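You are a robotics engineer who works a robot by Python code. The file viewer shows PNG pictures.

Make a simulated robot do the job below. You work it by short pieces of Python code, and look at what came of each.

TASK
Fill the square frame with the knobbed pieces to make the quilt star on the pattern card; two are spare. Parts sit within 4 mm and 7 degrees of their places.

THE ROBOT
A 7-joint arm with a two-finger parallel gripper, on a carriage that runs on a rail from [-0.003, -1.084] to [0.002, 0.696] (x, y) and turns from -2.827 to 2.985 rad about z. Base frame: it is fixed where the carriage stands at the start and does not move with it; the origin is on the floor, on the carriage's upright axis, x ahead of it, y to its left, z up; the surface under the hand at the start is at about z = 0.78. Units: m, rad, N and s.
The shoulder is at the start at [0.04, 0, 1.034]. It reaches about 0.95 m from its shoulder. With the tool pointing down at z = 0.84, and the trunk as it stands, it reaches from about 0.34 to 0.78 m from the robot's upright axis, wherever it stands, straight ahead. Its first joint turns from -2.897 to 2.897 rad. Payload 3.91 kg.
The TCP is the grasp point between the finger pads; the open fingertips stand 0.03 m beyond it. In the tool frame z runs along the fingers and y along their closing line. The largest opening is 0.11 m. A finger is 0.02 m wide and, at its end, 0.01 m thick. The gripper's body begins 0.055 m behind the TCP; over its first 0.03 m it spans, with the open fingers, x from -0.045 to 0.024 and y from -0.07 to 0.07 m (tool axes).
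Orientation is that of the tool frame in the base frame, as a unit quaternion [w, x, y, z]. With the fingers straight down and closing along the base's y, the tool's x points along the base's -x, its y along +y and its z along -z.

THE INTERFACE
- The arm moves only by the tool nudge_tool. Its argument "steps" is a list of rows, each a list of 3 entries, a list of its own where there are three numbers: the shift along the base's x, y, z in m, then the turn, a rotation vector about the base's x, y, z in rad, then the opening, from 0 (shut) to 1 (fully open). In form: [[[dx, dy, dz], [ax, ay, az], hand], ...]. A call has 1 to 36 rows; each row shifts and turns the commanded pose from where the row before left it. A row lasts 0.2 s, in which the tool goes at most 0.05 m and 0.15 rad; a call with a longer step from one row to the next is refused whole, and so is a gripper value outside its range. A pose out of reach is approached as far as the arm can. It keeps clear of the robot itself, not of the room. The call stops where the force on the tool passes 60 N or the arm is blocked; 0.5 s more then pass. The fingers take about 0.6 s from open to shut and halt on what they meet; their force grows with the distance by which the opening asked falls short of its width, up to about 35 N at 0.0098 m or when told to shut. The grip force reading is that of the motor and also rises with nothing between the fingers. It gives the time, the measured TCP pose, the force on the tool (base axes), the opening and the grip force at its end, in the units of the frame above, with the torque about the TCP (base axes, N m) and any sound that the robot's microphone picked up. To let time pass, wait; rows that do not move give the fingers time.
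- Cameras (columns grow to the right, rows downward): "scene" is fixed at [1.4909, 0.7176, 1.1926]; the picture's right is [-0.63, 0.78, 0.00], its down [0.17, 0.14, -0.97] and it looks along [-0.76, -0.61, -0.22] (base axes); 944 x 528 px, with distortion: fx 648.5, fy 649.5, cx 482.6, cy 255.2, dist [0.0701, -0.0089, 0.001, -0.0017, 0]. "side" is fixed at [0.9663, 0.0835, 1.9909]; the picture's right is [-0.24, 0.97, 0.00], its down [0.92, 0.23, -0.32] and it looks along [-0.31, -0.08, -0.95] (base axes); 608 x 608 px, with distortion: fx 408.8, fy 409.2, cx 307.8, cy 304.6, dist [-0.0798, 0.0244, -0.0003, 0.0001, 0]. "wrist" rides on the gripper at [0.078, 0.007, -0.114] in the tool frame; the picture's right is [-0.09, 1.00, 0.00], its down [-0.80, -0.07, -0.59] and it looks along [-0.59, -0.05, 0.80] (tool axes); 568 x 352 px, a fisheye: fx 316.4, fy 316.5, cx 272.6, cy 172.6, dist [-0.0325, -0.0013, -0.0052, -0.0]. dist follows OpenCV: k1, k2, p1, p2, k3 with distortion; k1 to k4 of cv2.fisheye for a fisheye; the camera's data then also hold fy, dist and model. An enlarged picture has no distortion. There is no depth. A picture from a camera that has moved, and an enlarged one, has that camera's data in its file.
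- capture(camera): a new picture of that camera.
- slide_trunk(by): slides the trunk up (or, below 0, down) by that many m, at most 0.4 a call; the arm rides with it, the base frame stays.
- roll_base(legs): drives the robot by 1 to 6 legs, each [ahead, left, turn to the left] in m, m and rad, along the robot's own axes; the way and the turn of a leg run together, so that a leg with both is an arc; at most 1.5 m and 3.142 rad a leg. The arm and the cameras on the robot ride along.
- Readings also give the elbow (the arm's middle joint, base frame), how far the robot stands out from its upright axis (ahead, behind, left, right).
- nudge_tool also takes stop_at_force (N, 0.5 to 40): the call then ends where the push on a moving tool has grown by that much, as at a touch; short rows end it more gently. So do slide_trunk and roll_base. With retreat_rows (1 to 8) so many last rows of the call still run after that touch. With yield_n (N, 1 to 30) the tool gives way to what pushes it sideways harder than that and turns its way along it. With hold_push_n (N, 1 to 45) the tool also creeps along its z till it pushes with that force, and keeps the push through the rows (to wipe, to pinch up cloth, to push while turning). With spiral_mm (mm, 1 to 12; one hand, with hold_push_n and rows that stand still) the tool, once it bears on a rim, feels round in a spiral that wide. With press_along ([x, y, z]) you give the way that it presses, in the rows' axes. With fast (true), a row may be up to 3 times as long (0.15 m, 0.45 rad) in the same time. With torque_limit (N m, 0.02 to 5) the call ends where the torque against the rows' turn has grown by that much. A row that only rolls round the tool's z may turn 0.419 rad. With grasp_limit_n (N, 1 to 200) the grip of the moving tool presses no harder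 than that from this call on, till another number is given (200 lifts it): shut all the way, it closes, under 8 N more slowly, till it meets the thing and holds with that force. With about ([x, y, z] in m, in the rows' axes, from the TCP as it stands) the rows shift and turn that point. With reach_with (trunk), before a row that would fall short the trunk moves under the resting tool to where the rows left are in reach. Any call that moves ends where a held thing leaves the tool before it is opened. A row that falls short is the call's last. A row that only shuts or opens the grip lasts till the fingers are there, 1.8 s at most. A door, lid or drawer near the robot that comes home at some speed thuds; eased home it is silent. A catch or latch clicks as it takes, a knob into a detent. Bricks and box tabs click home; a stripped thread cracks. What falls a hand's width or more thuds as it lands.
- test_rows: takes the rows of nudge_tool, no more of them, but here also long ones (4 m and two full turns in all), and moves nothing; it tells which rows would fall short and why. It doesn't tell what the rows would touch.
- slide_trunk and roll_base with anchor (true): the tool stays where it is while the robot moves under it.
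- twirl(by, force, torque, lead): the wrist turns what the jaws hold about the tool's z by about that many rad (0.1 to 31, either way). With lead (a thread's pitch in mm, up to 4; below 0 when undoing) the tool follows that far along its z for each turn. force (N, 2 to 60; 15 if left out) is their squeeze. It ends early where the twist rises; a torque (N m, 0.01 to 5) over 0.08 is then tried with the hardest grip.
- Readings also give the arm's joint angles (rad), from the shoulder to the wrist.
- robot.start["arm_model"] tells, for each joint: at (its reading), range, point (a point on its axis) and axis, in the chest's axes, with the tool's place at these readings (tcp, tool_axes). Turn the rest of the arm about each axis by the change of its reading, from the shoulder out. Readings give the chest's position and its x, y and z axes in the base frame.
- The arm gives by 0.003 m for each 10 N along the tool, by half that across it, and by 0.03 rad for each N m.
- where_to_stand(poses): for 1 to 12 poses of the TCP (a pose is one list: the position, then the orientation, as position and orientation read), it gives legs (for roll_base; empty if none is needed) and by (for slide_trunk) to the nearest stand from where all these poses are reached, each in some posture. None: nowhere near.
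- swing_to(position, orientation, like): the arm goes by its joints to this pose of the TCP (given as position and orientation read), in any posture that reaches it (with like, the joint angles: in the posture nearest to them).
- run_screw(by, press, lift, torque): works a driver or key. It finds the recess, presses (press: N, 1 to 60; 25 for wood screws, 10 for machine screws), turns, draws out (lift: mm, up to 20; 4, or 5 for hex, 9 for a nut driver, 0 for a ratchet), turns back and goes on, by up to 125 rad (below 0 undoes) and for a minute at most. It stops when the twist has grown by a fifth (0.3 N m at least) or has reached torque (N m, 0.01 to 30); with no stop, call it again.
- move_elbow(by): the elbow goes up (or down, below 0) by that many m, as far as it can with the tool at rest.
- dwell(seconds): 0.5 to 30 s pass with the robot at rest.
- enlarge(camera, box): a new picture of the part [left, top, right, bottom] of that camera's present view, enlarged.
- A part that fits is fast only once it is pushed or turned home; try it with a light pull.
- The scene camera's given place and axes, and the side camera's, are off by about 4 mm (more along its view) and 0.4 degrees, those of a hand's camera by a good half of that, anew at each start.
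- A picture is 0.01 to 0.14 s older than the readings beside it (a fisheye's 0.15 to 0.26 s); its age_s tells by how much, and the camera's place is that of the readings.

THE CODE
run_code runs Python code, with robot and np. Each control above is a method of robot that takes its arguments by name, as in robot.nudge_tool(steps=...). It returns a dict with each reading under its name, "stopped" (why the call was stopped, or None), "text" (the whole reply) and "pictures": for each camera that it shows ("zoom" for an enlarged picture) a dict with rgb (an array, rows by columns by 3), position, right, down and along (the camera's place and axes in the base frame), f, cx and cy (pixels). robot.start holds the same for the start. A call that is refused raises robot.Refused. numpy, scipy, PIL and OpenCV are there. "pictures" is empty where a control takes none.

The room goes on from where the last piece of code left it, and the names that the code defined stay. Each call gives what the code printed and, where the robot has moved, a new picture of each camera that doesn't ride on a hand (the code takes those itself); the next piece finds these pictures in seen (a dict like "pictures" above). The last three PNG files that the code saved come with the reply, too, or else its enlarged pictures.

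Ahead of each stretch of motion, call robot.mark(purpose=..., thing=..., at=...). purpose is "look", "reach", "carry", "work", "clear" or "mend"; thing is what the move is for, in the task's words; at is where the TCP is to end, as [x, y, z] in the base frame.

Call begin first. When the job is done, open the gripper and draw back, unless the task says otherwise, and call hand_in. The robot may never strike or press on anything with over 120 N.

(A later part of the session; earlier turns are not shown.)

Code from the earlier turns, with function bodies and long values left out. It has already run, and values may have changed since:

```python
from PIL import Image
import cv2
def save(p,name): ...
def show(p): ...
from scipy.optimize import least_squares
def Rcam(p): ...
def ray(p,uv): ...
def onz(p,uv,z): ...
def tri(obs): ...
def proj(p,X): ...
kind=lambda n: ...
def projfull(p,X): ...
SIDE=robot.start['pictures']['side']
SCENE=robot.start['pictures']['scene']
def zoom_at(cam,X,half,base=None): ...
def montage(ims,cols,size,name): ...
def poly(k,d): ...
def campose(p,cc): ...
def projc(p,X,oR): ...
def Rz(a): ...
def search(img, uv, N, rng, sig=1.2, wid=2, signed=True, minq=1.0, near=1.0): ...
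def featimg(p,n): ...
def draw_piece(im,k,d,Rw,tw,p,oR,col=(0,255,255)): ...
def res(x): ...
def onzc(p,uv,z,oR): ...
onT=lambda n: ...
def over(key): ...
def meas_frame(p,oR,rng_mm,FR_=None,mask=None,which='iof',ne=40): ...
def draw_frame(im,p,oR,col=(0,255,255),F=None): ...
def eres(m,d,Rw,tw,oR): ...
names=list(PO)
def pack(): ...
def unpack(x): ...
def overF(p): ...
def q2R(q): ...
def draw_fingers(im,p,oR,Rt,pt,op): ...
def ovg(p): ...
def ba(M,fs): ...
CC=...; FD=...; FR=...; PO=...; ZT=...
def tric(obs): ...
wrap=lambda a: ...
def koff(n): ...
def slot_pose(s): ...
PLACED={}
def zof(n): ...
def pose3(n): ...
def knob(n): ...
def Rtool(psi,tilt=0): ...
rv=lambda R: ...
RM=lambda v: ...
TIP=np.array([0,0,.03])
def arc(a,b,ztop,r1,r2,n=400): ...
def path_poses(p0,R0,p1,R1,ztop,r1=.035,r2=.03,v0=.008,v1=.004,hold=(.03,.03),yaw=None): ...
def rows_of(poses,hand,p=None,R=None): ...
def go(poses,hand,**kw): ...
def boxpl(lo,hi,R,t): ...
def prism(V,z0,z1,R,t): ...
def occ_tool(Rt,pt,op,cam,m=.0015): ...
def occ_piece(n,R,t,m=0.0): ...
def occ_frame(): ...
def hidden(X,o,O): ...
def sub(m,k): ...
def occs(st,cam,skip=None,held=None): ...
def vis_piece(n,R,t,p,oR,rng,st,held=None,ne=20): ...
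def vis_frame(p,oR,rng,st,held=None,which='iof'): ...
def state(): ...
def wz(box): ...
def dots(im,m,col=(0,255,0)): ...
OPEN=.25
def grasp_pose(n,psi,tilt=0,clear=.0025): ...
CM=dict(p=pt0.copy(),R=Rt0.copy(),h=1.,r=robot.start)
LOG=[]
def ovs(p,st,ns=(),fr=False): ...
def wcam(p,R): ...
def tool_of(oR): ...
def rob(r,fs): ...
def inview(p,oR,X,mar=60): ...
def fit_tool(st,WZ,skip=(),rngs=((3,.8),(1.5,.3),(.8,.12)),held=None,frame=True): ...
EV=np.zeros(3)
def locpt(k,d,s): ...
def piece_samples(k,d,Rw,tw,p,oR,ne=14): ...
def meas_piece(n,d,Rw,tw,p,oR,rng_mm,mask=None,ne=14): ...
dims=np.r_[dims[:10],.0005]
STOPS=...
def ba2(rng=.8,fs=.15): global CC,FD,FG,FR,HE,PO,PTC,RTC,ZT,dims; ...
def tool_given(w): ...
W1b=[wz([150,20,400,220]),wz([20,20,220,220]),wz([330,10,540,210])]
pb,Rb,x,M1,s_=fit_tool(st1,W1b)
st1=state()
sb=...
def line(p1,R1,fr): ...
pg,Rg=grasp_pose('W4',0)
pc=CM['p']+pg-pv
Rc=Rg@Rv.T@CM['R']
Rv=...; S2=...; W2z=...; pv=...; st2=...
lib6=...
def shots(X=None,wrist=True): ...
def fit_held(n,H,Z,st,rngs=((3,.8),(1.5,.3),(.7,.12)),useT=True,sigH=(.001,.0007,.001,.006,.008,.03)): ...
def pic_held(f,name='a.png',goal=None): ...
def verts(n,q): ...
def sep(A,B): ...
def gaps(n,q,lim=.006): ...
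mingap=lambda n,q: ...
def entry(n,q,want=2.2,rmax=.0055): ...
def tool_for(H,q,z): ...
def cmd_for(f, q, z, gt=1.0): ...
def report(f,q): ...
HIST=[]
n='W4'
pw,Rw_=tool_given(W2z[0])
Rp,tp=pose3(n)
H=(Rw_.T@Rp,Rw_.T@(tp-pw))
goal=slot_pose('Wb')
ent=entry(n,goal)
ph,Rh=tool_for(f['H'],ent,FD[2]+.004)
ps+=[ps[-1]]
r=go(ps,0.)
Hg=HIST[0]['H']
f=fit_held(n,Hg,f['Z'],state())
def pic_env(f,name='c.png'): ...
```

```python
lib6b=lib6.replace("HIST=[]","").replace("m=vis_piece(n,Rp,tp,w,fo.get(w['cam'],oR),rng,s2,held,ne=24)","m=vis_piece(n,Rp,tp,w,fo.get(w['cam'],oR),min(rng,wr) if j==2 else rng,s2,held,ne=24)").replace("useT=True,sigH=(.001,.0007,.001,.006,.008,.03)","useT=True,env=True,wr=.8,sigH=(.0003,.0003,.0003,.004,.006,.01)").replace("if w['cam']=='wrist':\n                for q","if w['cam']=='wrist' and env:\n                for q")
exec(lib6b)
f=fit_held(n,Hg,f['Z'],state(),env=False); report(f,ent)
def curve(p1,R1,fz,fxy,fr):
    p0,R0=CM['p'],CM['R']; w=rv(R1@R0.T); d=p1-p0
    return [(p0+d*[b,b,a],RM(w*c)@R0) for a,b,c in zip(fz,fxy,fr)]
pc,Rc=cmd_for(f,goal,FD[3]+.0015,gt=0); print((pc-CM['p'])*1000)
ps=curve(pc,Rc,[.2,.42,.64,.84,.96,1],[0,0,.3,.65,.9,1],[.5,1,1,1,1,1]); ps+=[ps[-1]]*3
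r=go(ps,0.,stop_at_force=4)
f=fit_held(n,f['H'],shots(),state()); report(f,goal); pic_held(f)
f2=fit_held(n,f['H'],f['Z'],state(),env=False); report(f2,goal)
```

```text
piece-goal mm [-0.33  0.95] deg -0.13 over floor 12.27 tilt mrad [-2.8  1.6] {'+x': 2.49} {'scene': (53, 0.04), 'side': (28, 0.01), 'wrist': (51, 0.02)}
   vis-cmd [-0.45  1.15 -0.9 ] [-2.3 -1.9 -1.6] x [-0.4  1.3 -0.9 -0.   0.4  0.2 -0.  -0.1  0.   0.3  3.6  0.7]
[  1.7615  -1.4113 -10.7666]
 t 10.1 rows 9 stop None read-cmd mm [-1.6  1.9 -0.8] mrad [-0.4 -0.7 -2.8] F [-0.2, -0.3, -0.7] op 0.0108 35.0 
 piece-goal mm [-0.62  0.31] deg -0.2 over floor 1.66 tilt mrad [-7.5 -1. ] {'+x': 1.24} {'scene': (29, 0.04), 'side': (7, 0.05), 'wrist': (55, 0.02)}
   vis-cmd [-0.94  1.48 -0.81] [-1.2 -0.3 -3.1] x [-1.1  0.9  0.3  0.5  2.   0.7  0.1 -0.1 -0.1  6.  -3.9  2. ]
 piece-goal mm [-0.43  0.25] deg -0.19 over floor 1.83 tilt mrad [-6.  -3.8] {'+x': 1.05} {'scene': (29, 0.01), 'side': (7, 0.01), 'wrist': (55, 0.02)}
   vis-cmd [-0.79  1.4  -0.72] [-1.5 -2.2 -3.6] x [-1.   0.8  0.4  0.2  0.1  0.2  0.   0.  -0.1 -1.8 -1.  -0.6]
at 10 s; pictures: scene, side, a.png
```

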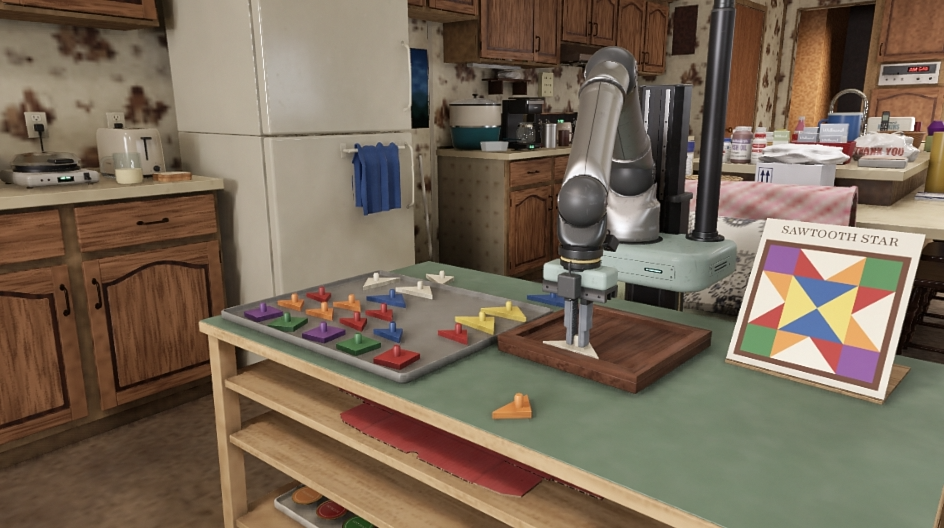

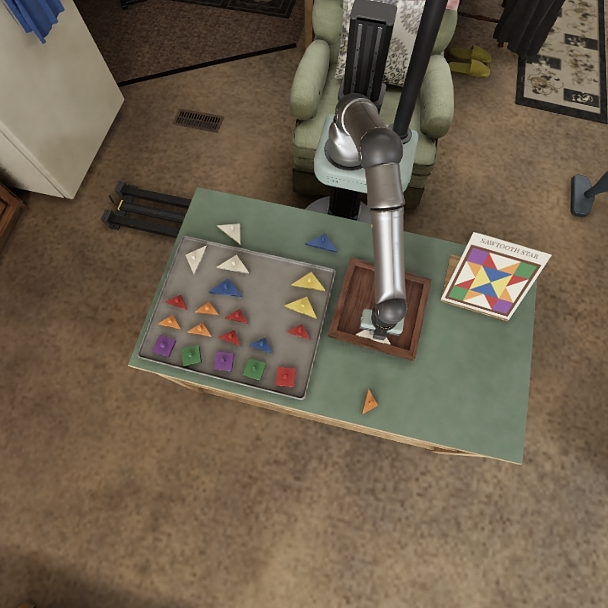

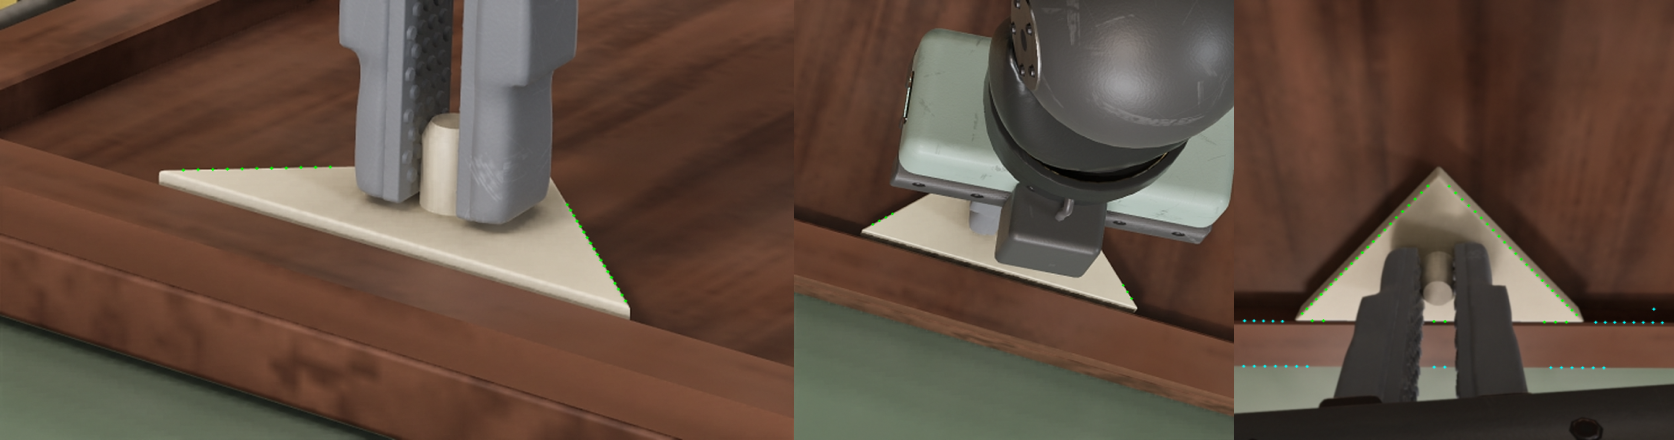

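```python
lib7=r'''
def fit_placed(n,Z,st,rngs=((1.2,.4),(.7,.15),(.5,.1)),oRw=None,z=None):
    q=PO[n].copy(); q0=q.copy(); z=FD[3] if z is None else z
    oRs=[oRw if w['cam']=='wrist' else campose(w,CC[w['cam']]) for w in Z]
    for rng,fs in rngs:
        M=[vis_piece(n,Rz(q[2]),np.r_[q[:2],z],w,o,rng,st,ne=24) for w,o in zip(Z,oRs)]
        raw=lambda q:[eres(m,dims,Rz(q[2]),np.r_[q[:2],z],o) for m,o in zip(M,oRs)]
        q=least_squares(lambda q:np.r_[(q-q0)/[.001,.001,.02],rob(np.concatenate(raw(q)),fs)],q,x_scale=.001).x
    return q,M,[(len(r),round(float(np.median(abs(r))),2) if len(r) else None) for r in raw(q)]
def set_down(f,goal,thing):
    n=f['n']; pc,Rc=cmd_for(f,goal,FD[3]-.0002,gt=0)
    ps=curve(pc,Rc,[.3,.7,1],[.7,1,1],[.7,1,1]); go(ps,0.)
    robot.mark(purpose='clear',thing=thing,at=pc.tolist())
    go([ps[-1]],OPEN)
    PLACED[n]=goal; PO[n]=goal.copy()
    Z=shots(wrist=False); q,M,info=fit_placed(n,Z,state()); PO[n]=q
    print(' placed',n,((q-goal)[:2]*1000).round(2),np.degrees(wrap(q[2]-goal[2])).round(2),gaps(n,q),info)
    return Z,M
'''
exec(lib7)
Z,M=set_down(f,goal,'white triangle')
Z.append(wz([150,5,400,215]))
pic_held(dict(f,Z=Z,M=M))
```

```text
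t 10.8 rows 3 stop None read-cmd mm [-0.5  1.  -0.1] mrad [-0.4 -0.7 -0.3] F [-1.0, 0.5, -0.2] op 0.0108 34.7 
 t 11.4 rows 1 stop None read-cmd mm [-0.4  0.9 -0.3] mrad [-0.4 -0.7 -0.3] F [-0.8, -0.8, 0.3] op 0.0282 0.1 
 placed W4 [-0.05 -0.78] 0.48 {'+x': 0.36} [(28, 0.08), (6, 0.06)]
at 11 s; pictures: scene, side, a.png
```

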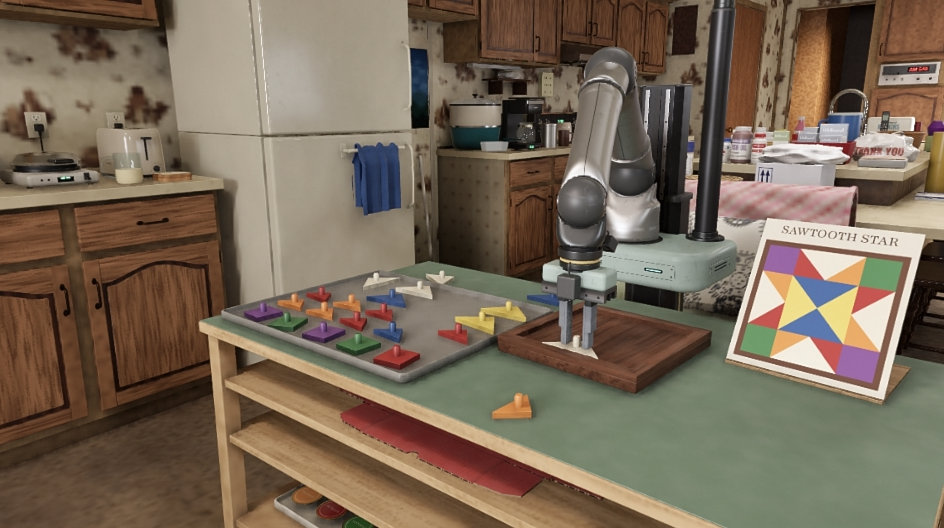

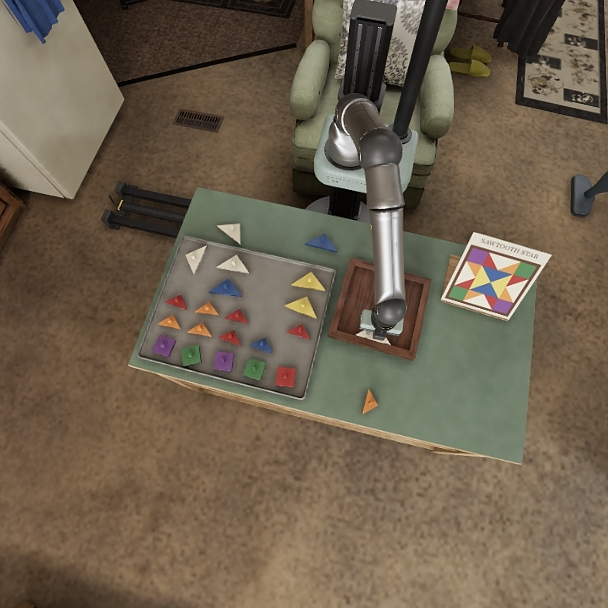

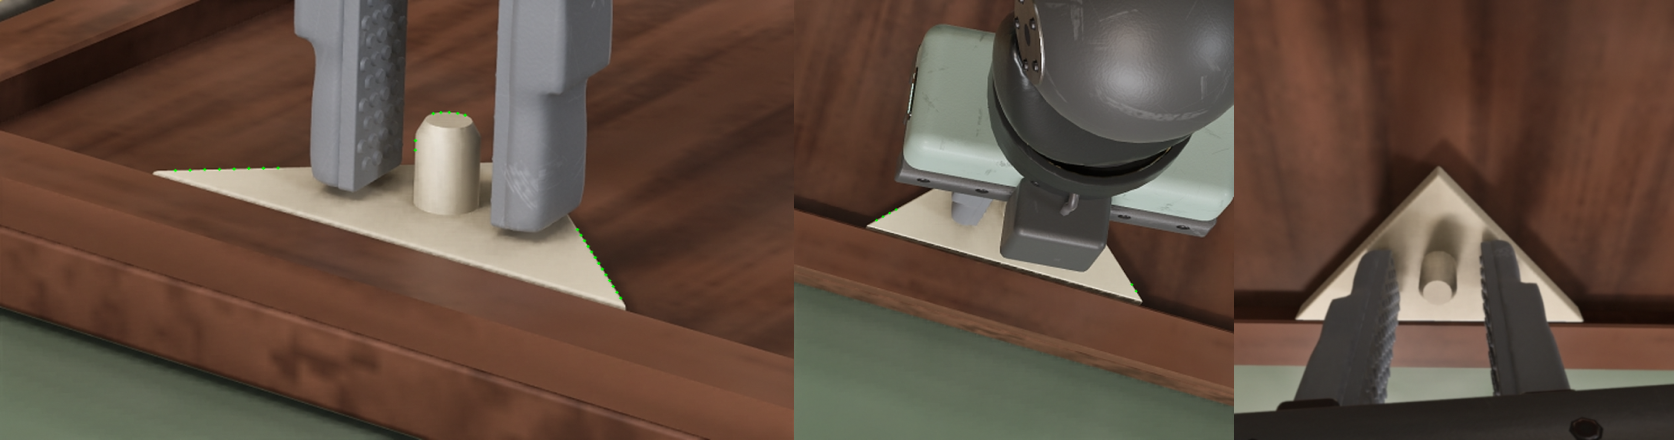

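```python
def free_poses(P,R1,n_acc=None):
    s=np.r_[0,np.cumsum(np.linalg.norm(np.diff(P,axis=0),axis=1))]; L=s[-1]; ss=np.linspace(0,L,300)
    vm=np.minimum(.045,np.minimum(np.sqrt(.008**2+.018*ss),np.sqrt(.008**2+.018*(L-ss))))
    tt=np.r_[0,np.cumsum(ss[1]/((vm[1:]+vm[:-1])/2))]; sk=np.interp(np.linspace(0,tt[-1],int(np.ceil(tt[-1]))+1)[1:],tt,ss); w=rv(R1@CM['R'].T)
    return [(np.array([np.interp(x,s,P[:,i]) for i in range(3)]),RM(w*np.clip((x-.03)/(L-.03),0,1))@CM['R']) for x in sk]
t=np.linspace(0,1,40)[:,None]; bz=lambda p,q,r:(1-t)**2*p+2*t*(1-t)*q+t*t*r
a=CM['p']; e=a+[.04,-.07,.062]
robot.mark(purpose='clear',thing='white triangle',at=e.tolist())
go(free_poses(np.vstack([a,bz(a+[0,0,.025],a+[0,0,.062],e)]),CM['R']),OPEN)
pg,Rg=grasp_pose('G2',np.radians(6),np.radians(13))
robot.mark(purpose='reach',thing='green square',at=pg.tolist())
rb=CM['r']
r=robot.roll_base(legs=[[0,-.2,0]]); print(r['text'])
def rebase(rb,r):
    d=np.array(r['position'])-rb['position']; dh=r['robot x, y, heading'][2]-rb['robot x, y, heading'][2]
    print('hand moved',d,'base',np.array(r['robot x, y, heading'])-rb['robot x, y, heading'],'chest',np.array(r['chest position'])-rb['chest position'])
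    CM['p']=CM['p']+d; CM['R']=Rz(dh)@CM['R']; CM['r']=r
rebase(rb,r)
def fit_placed(n,Z,st,rngs=((1.2,.4),(.7,.15),(.5,.1)),sz=.0005):
    q=np.r_[PO[n],ZP]; q0=q.copy(); oRs=[campose(w,CC[w['cam']]) for w in Z]
    for rng,fs in rngs:
        M=[vis_piece(n,Rz(q[2]),q[[0,1,3]],w,o,rng,st,ne=24) for w,o in zip(Z,oRs)]
        raw=lambda q:[eres(m,dims,Rz(q[2]),q[[0,1,3]],o) for m,o in zip(M,oRs)]
        s=least_squares(lambda q:np.r_[(q-q0)/[.001,.001,.02,sz],rob(np.concatenate(raw(q)),fs)],q,x_scale=.001); q=s.x
    return q[:3],M,[(len(r),round(float(np.median(abs(r))),2) if len(r) else None) for r in raw(q)]+['dz %.2f'%((q[3]-FD[3])*1000)]
ZP=FD[3]
def remeasure(n,pic=None):
    Z=shots(np.r_[PO[n][:2],.81],wrist=False); q,M,info=fit_placed(n,Z,state()); g=slot_pose(SLOT[n]); old=PO[n]; PO[n]=q
    a=q[2]-g[2]; a=wrap(a*4)/4 if kind(n)=='Q' else wrap(a)
    print(' now',n,((q-g)[:2]*1000).round(2),np.degrees(a).round(2),'moved',(np.linalg.norm((q-old)[:2])*1000).round(2),gaps(n,q,.004),info)
    if pic: pic_held(dict(n=n,Z=Z,M=M),pic)
SLOT={'W4':'Wb'}
remeasure('W4','a.png')
```

```text
t 13.1 rows 6 stop None read-cmd mm [-0.2  0.4 -0.1] mrad [-0.4 -0.7 -0.3] F [-0.3, 0.4, 0.3] op 0.0282 0.1 
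time: 14.8
position: [0.6593, -0.0658, 0.9033]
orientation: [-0.001, -0.026, 1.0, -0.004]
force: [-0.3, 0.0, -0.6]
ft_torque: [0.05, 0.01, 0.01]
opening: 0.0282
gripper_force: 0.1
joint angles: [-0.178, 0.834, 0.068, 1.279, -0.066, 1.033, 0.202]
elbow: [0.3411, -0.1448, 1.2623]
trunk travel left (down, up): [-0.479, 0.111]
robot x, y, heading: [0.0005, -0.1984, -0.005]
stands out: [0.711, 0.209, 1.105, 1.096]
chest position: [0.0003, -0.1988, 1.0349]
chest axes: [[1.0, -0.0033, 0.0], [0.0033, 1.0, 0.0], [0.0, 0.0, 1.0]]
hand moved [-0.0005 -0.2004 -0.0006] base [ 0.0019 -0.196  -0.003 ] chest [-0.0005 -0.1995  0.0009]
 now W4 [ 0.19 -0.77] 0.35 moved 0.24 {'+x': 0.24} [(51, 0.01), (48, 0.01), 'dz 0.39']
at 15 s; pictures: scene, side, a.png
```

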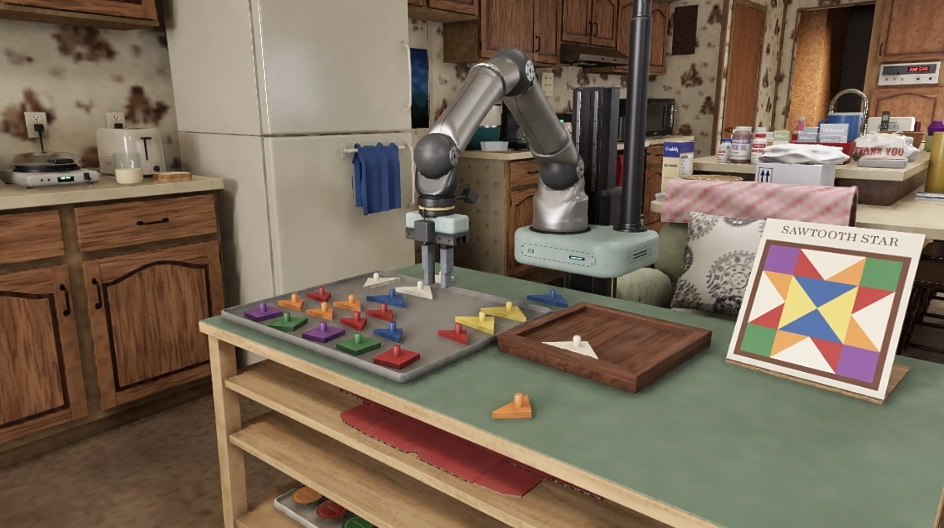

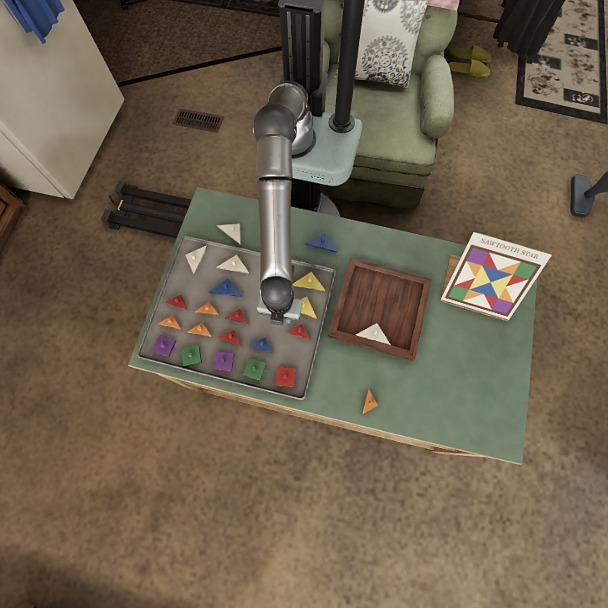

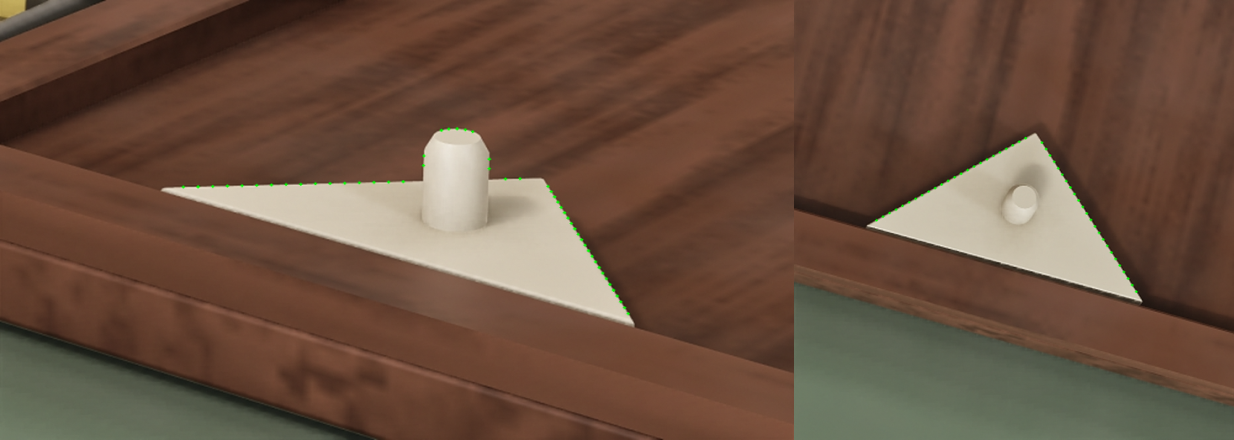

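```python
ZP=FD[3]+.0004; CM['p']=CM['p']+[.0003,0,.0006]
Zw=[wz([150,5,400,215]),wz([30,5,230,215]),wz([320,5,530,205])]
pv,Rv,x,M1,s_=fit_tool(state(),Zw); print('vision-cmd',(pv-CM['p'])*1000,rv(Rv@CM['R'].T)*1000,x*1000)
BIAS=np.array([-.0006,.001,-.0004])*.5+.5*np.clip(pv-CM['p'],-.002,.002)
NAME={'W':'white triangle','B':'blue triangle','Y':'yellow triangle','R':'red triangle','O':'orange triangle','P':'purple square','G':'green square'}
def shoulder(): return np.array(CM['r']['chest position'])+[.04,0,0]
def reach_of(ps): return max(np.linalg.norm(p-R[:,2]*.205-shoulder()) for p,R in ps)
yaw_of=lambda R:np.arctan2(-R[0,1],R[1,1])
def pick(n,psi,tilt=0,pic='a.png'):
    pg,Rg=grasp_pose(n,np.radians(psi),np.radians(tilt))
    ps=path_poses(CM['p'],CM['R'],pg-BIAS,Rg,(.862,.855),r1=.033,r2=.035,hold=(.025,.025),yaw=np.radians(psi)-yaw_of(CM['R']))
    tr=robot.test_rows(steps=rows_of(ps,OPEN))['text']; print(' reach',round(reach_of(ps),3),tr)
    assert tr.startswith('every row')
    robot.mark(purpose='reach',thing=NAME[n[0]],at=pg.tolist())
    r=go(ps+[ps[-1]]*2,[OPEN]*(len(ps)+1)+[0.])
    assert r['stopped'] is None and .009<r['opening']<.013
    Z=shots(); pw,Rw_=tool_given(Z[2]); pw=.5*pw+.5*(CM['p']+BIAS); Rp,tp=pose3(n); h=Rw_.T@(tp-pw); Hr=Rw_.T@Rp
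    h[1]-=(h+Hr@(koff(n)+[0,0,.018]))[1]-KY
    f=fit_held(n,(Hr,h),Z,state(),rngs=((2,.8),(1.5,.3),(.7,.12)),wr=1.5,sigH=(.001,.0004,.001,.006,.008,.03))
    print(' gripped',n,'moved',((f['q']-PO[n])[:2]*1000).round(2),np.degrees(wrap(f['q'][2]-PO[n][2])).round(2),'dz',round((f['tp'][2]-zof(n))*1000,2),'tilt',(rv(f['Rp']@Rz(-f['q'][2]))[:2]*1000).round(1),'vis-cmd',((f['p']-CM['p'])*1000).round(2),'knob',((f['H'][1]+f['H'][0]@(koff(n)+[0,0,.018]))*1000).round(2),f['info'])
    if pic: pic_held(f,pic)
    return f
KY=(Hg[1]+Hg[0]@(koff('W4')+[0,0,.018]))[1]; print(KY,BIAS)
f=pick('G2',6,13)
```

```text
vision-cmd [-0.1921 -0.5892 -0.3394] [ 1.0976 -1.6422  1.9453] [-0.57   -0.5213 -0.7997  1.8016  0.8321  2.3262]
5.3659709625446874e-05 [-0.0004  0.0002 -0.0004]
 reach 0.72 every row is in reach
 t 17.5 rows 11 stop None read-cmd mm [ 1.   0.2 -0.4] mrad [ 2.4  0.2 -1.7] F [-0.4, -0.5, -0.5] op 0.0108 35.1 
 gripped G2 moved [ 0.23 -0.67] -0.02 dz 0.26 tilt [-6.4 -0.8] vis-cmd [ 1.09 -0.22 -0.64] knob [ 2.03 -0.02 25.07] {'scene': (75, 0.03), 'side': (28, 0.42), 'wrist': (60, 0.06)}
at 18 s; pictures: scene, side, a.png
```

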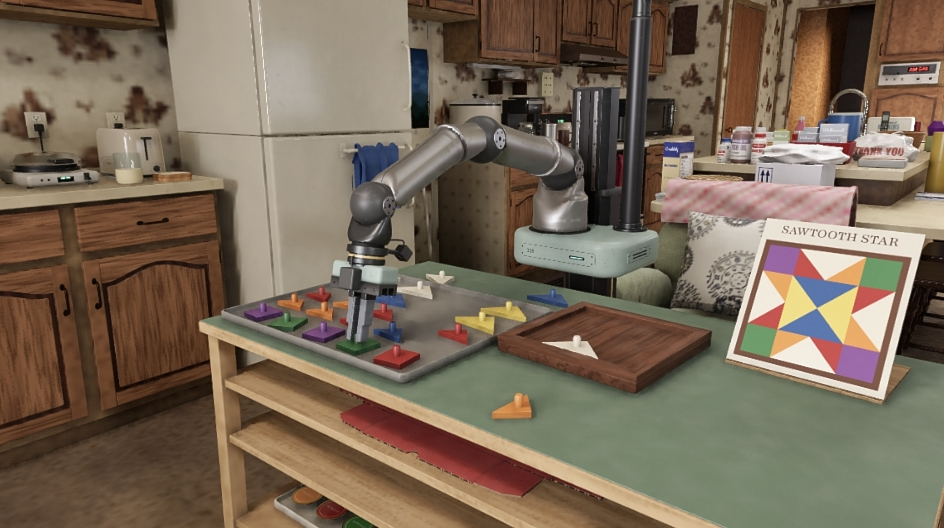

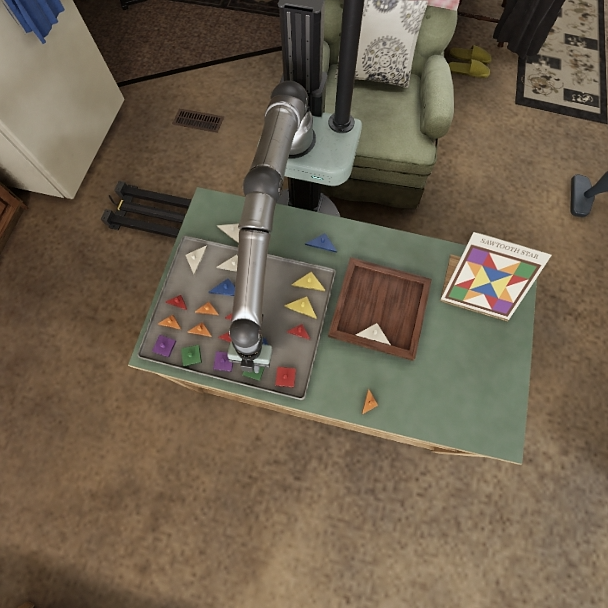

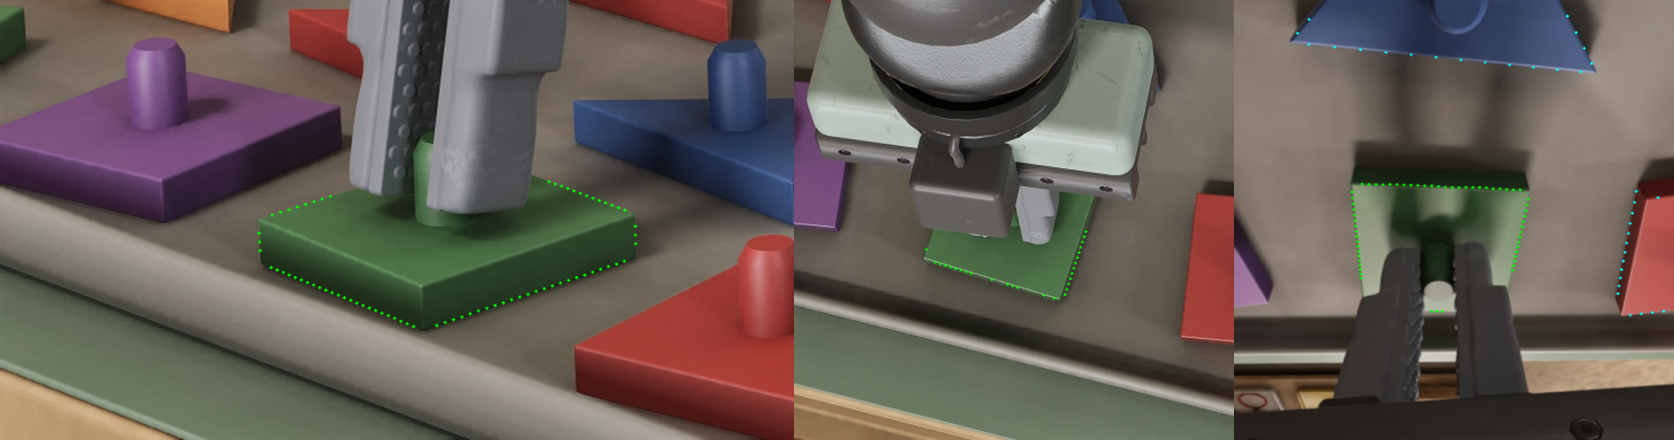

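```python
def goal_for(n,s,near=(),g=.65):
    q0=slot_pose(s)
    if kind(n)=='Q': q0[2]=PO[n][2]+wrap((q0[2]-PO[n][2])*4)/4
    best=(1e9,q0)
    for step,rad in((.0003,.0024),(.0001,.0003)):
        c=best[1]
        for dx in np.arange(-rad,rad+1e-9,step):
            for dy in np.arange(-rad,rad+1e-9,step):
                q=c+[dx,dy,0]; G=gaps(n,q,.01)
                cost=sum((G.get(k,10)-g)**2 for k in near)+4*sum(max(0,.5-v)**2 for v in G.values())+.08*np.sum(((q-q0)[:2]*1000)**2)
                if cost<best[0]: best=(cost,q)
    return best[1]
def carry(f,s,near=(),yaw=None,pic='a.png',want=2.3,rmax=.0055,goal=None):
    n=f['n']; SLOT[n]=s; goal=goal_for(n,s,near) if goal is None else goal; ent=entry(n,goal,want,rmax)
    print(' goal',((goal-slot_pose(s))[:2]*1000).round(2),gaps(n,goal),'entry',((ent-goal)[:2]*1000).round(2),gaps(n,ent))
    ph,Rh=tool_for(f['H'],ent,FD[2]+.0045)
    # keep the lean of the grasp: only turn about the upright
    dR=Rh@f['R'].T; dy=np.arctan2(dR[1,0]-dR[0,1],dR[0,0]+dR[1,1])
    if yaw is not None: dy=np.radians(yaw)+wrap(dy-np.radians(yaw))
    Rh=Rz(dy)@CM['R']; ph=np.r_[ent[:2],FD[2]+.0045]-Rh@f['H'][1]
    ps=path_poses(CM['p'],CM['R'],ph-BIAS,Rh,(.86,.868),r1=.035,r2=.024,yaw=dy,hold=(.035,.025))
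    tr=robot.test_rows(steps=rows_of(ps,0.))['text']; print(' reach',round(reach_of(ps),3),'turn',np.degrees(dy).round(1),tr)
    assert tr.startswith('every row')
    robot.mark(purpose='carry',thing=NAME[n[0]],at=tool_for(f['H'],goal,ZP)[0].tolist())
    r=go(ps+[ps[-1]]*3,0.); assert r['stopped'] is None
    f=fit_held(n,f['H'],shots(),state()); report(f,ent); f['goal'],f['ent']=goal,ent
    if pic: pic_held(f,pic)
    return f
f=carry(f,'Gbl',('+x','-y')); pic_env(f)
```

```text
goal [ 0.2 -0.2] {'+x': 0.67, '-y': 0.69, 'W4': 1.29} entry [-3.58  2.28] {'+x': 4.35, '-y': 2.81, 'W4': 2.3}
 reach 0.72 turn 0.2 every row is in reach
 t 21.4 rows 17 stop None read-cmd mm [0.4 0.7 0.5] mrad [ 3.5 -1.7  2.7] F [0.0, 0.2, -0.6] op 0.0108 35.1 
 piece-goal mm [ 0.73 -0.17] deg 0.22 over floor 14.71 tilt mrad [-10.4   1.2] {'+x': 3.51, '-y': 2.57, 'W4': 1.88} {'scene': (74, 0.03), 'side': (59, 0.06), 'wrist': (55, 0.07)}
   vis-cmd [0.37 0.23 0.3 ] [ 0.3 -2.6  1.8] x [ 0.6  1.3  1.5 -2.2  1.4  1.   0.1 -0.2 -0.4  2.5  4.6  0.7]
at 21 s; pictures: scene, side, a.png, c.png
```

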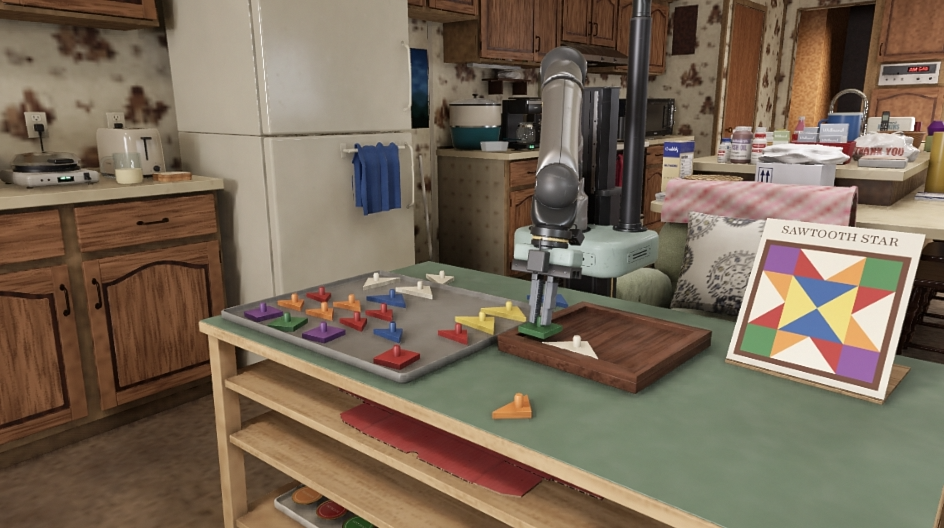

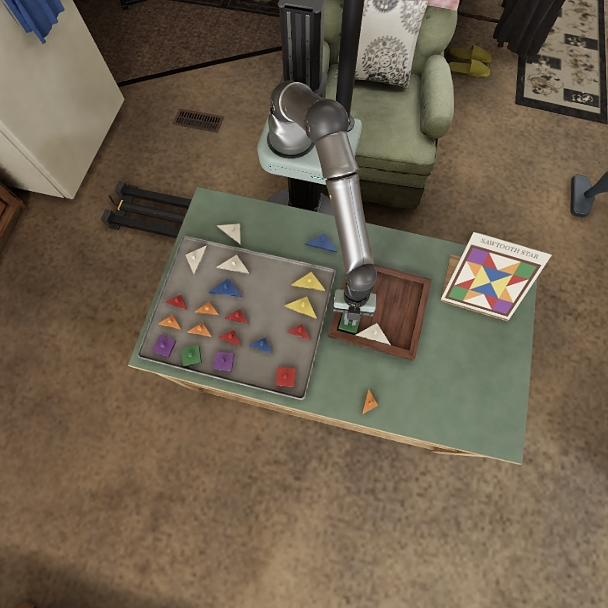

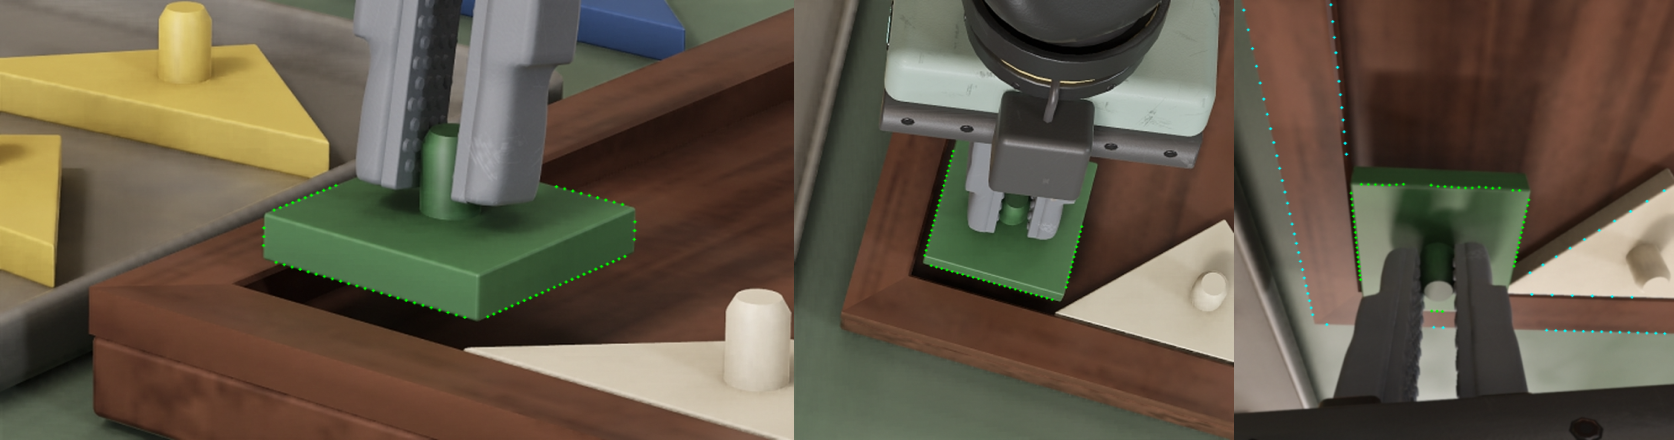

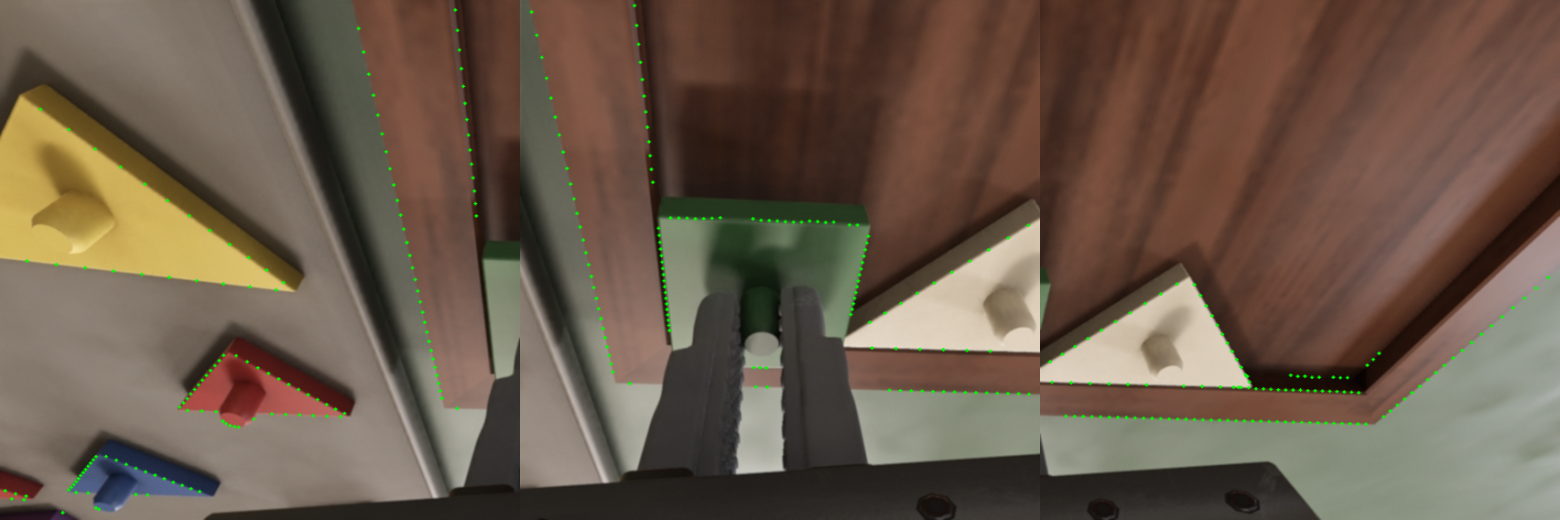

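```python
def insert(f,pic='b.png',zend=.0006):
    n,goal,ent=f['n'],f['goal'],f['ent']; q=f['q'].copy(); q[2]=goal[2]+wrap(q[2]-goal[2])
    gl=goal.copy(); en=ent.copy()
    e=goal[2]-q[2]; gl[2]=en[2]=q[2]+np.sign(e)*max(abs(e)-.002,abs(e)*.5)
    z0=f['tp'][2]; zt=ZP+dims[3]; z1=ZP+zend
    assert z0>zt+.0015
    W=[(q+(en-q)*.65,zt+(z0-zt)*.7),(en,zt+(z0-zt)*.25),(en,zt-.0015),(en+(gl-en)*.25,zt-.0042),(en+(gl-en)*.6,zt-.0066),(en+(gl-en)*.88,z1+.0007),(gl,z1)]
    ps=[cmd_for(f,a,z,gt=0) for a,z in W]
    r=go(ps+[ps[-1]]*2,0.,stop_at_force=4)
    if r['stopped']: print(r['text'])
    g=fit_held(n,f['H'],shots(),state()); report(g,goal); g['goal'],g['ent']=goal,ent; g['stopped']=r['stopped']
    if pic: pic_held(g,pic)
    return g
f=insert(f); print(CM['r']['text'])
```

```text
t 23.4 rows 9 stop None read-cmd mm [-0.7  1.6  1.3] mrad [ 3.5 -1.8  4.6] F [-0.4, -0.8, 0.0] op 0.0108 34.7 
 piece-goal mm [-0.12  1.06] deg 0.28 over floor 0.88 tilt mrad [-10.2  -3.3] {'+x': 0.7, '-y': 1.61, 'W4': 0.59} {'scene': (30, 0.02), 'side': (34, 0.08), 'wrist': (60, 0.12)}
   vis-cmd [0.37 1.22 0.19] [ 0.6 -4.2  3.5] x [-0.2  0.3 -1.6 -1.9  0.8 -0.4  0.2  0.1 -0.   0.1 -2.9 -1.4]
time: 23.4
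position: [0.6056, 0.1243, 0.8448]
orientation: [0.114, -0.055, 0.992, 0.008]
force: [-0.4, -0.8, 0.0]
mean force: [-0.13, -0.15, -0.27]
ft_torque: [0.0, -0.01, 0.02]
opening: 0.0108
gripper_force: 34.7
joint angles: [-0.564, 0.864, -0.019, 1.424, -0.134, 0.648, 0.539]
elbow: [0.3083, -0.0329, 1.2522]
joints allow a turn about the tool's z of: [3.142, -4.189]
trunk travel left (down, up): [-0.479, 0.111]
robot x, y, heading: [-0.0, -0.2008, -0.003]
stands out: [0.638, 0.209, 1.105, 1.095]
chest position: [-0.0001, -0.2, 1.0342]
chest axes: [[1.0, -0.0033, 0.0], [0.0033, 1.0, 0.0], [0.0, 0.0, 1.0]]
at 23 s; pictures: scene, side, b.png
```

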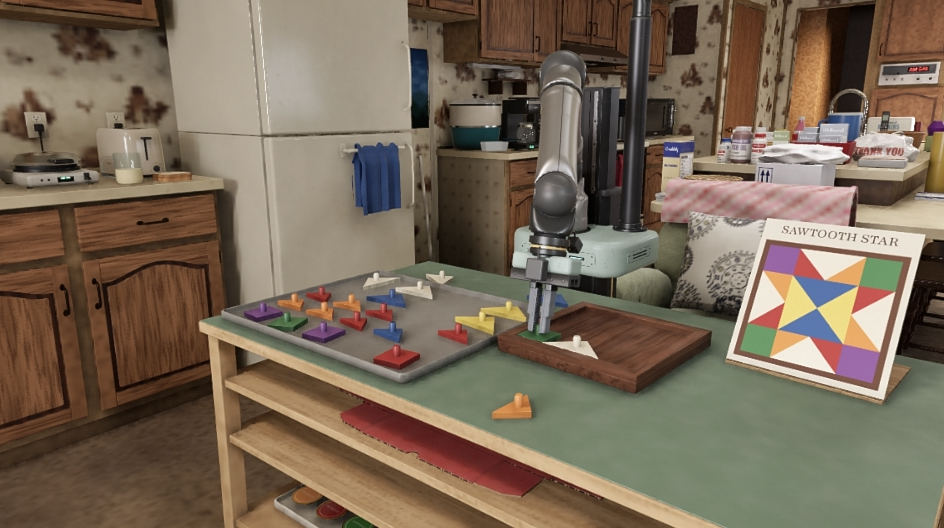

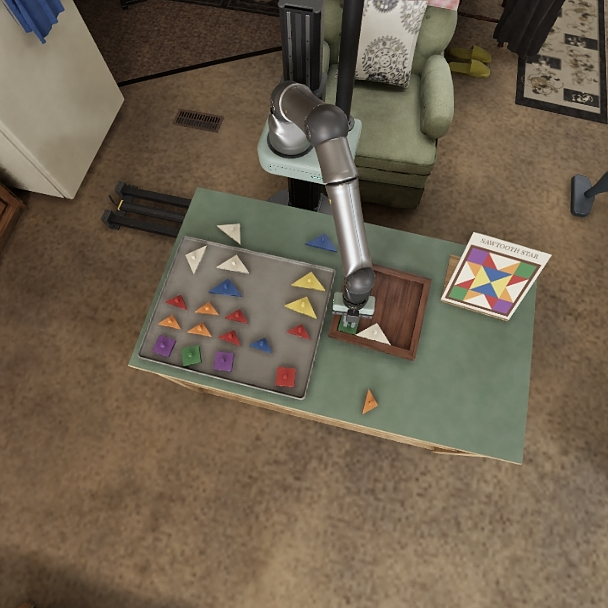

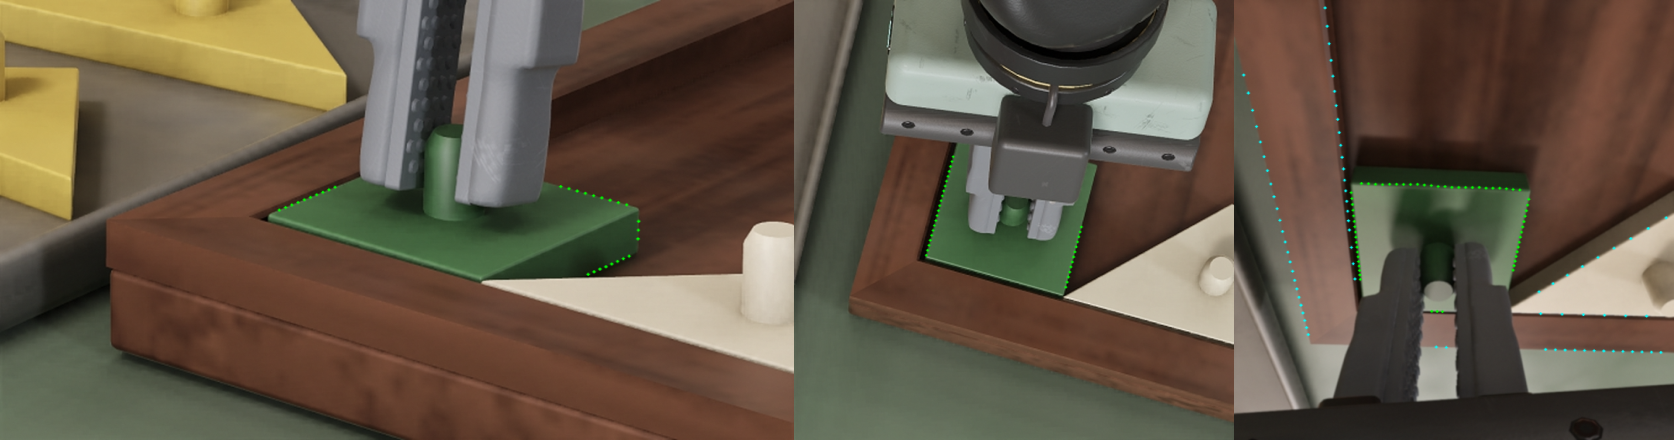

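```python
def touch(f,gain=.4,dz=-.0001):
    n,goal=f['n'],f['goal']; q=f['q'].copy(); q[2]=goal[2]+wrap(q[2]-goal[2]); a=q+(goal-q)*gain
    ps=[cmd_for(f,a,(f['tp'][2]+ZP)/2,gt=0),cmd_for(f,a,ZP+dz,gt=0)]
    r=go(ps+[ps[-1]],0.)
    g=fit_held(n,f['H'],shots(),state()); report(g,goal); g['goal']=goal
    return g
f=touch(f,.4); pic_held(f)
```

```text
t 24.1 rows 3 stop None read-cmd mm [-1.2  0.8  1.2] mrad [ 3.5 -1.8  6.6] F [0.3, -0.5, 1.5] op 0.0108 35.1 
 piece-goal mm [-1.13  0.34] deg 0.36 over floor 0.47 tilt mrad [-10.4  -3.7] {'+x': 1.65, '-y': 0.81, 'W4': 1.82} {'scene': (31, 0.04), 'side': (34, 0.07), 'wrist': (60, 0.15)}
   vis-cmd [-0.72  0.96  0.5 ] [-0.2 -4.4  5.5] x [ 0.1  2.3  0.2 -2.9  0.7 -0.2  0.  -0.   0.1 -0.8 -0.2 -1.1]
at 24 s; pictures: scene, side, a.png
```

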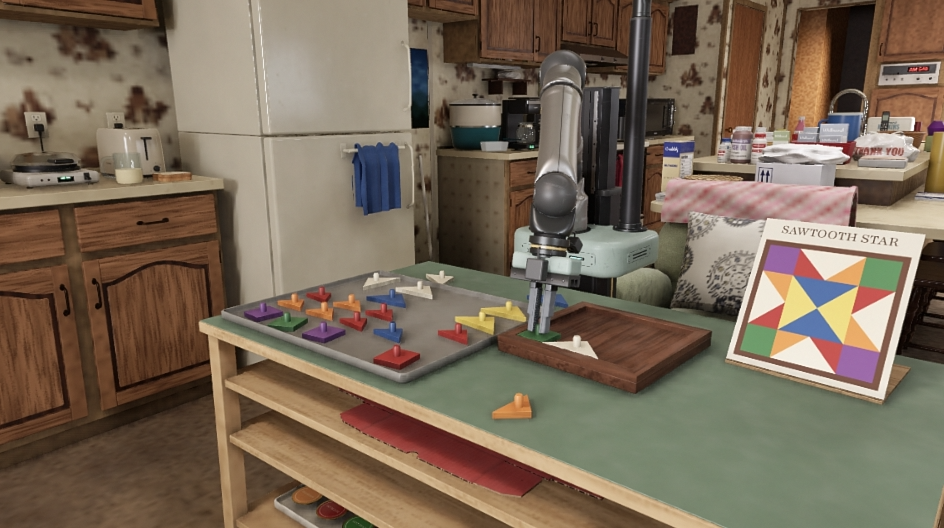

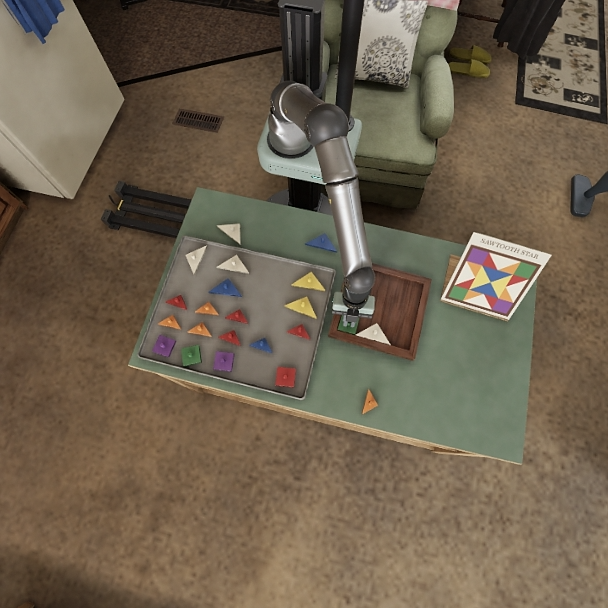

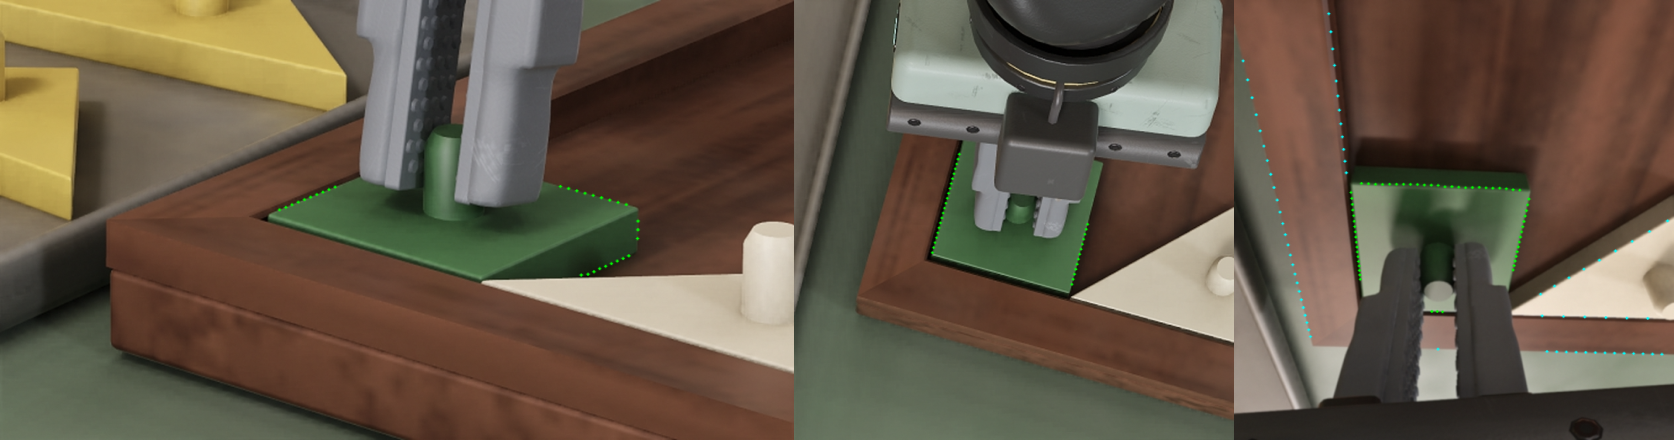

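```python
for c,R_,r in LOG: print(r['time'],r['joint angles'])
q=f['q'].copy(); a=f['goal']+[.0003,-.0002,0]
ps=[cmd_for(f,q+(a-q)*k,f['tp'][2],gt=0) for k in(.6,1)]
r=go(ps+[ps[-1]],0.); print(r['joint angles'])
g=fit_held('G2',f['H'],shots(),state()); report(g,f['goal']); g['goal']=f['goal']; f=g; pic_held(f)
```

```text
2.8 [0.309, 0.74, 0.054, 1.634, -0.047, 0.77, -0.236]
4.8 [0.293, 0.782, 0.042, 1.634, -0.058, 0.726, -0.22]
8.1 [-0.305, 0.853, 0.066, 1.398, -0.073, 0.897, 0.349]
10.1 [-0.304, 0.871, 0.065, 1.398, -0.075, 0.88, 0.346]
10.8 [-0.3, 0.874, 0.066, 1.396, -0.077, 0.878, 0.337]
11.4 [-0.3, 0.874, 0.066, 1.395, -0.077, 0.878, 0.337]
13.1 [-0.176, 0.834, 0.068, 1.278, -0.066, 1.035, 0.201]
17.5 [-0.086, 1.236, 0.073, 0.703, -0.08, 0.976, 0.033]
21.4 [-0.567, 0.838, -0.019, 1.431, -0.134, 0.667, 0.541]
23.4 [-0.564, 0.864, -0.019, 1.424, -0.134, 0.648, 0.539]
24.1 [-0.564, 0.862, -0.019, 1.429, -0.134, 0.644, 0.539]
 t 24.8 rows 3 stop None read-cmd mm [-0.2  1.6  1.3] mrad [ 4.5 -3.7  4.9] F [-0.1, -0.8, 2.7] op 0.0108 34.8 
[-0.564, 0.866, -0.023, 1.424, -0.133, 0.646, 0.545]
 piece-goal mm [0.42 0.31] deg -0.39 over floor 0.38 tilt mrad [-3.7 -4.5] {'+x': 0.08, '-y': 0.83, 'W4': 1.15} {'scene': (30, 0.01), 'side': (33, 0.14), 'wrist': (60, 0.1)}
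   vis-cmd [-0.57  1.35  0.27] [ 2.1 -4.3  3.2] x [ 0.7  1.2  0.3 -3.1 -0.1  0.2 -0.   0.  -0.1 -3.1 -1.5  5.4]
at 25 s; pictures: scene, side, a.png
```

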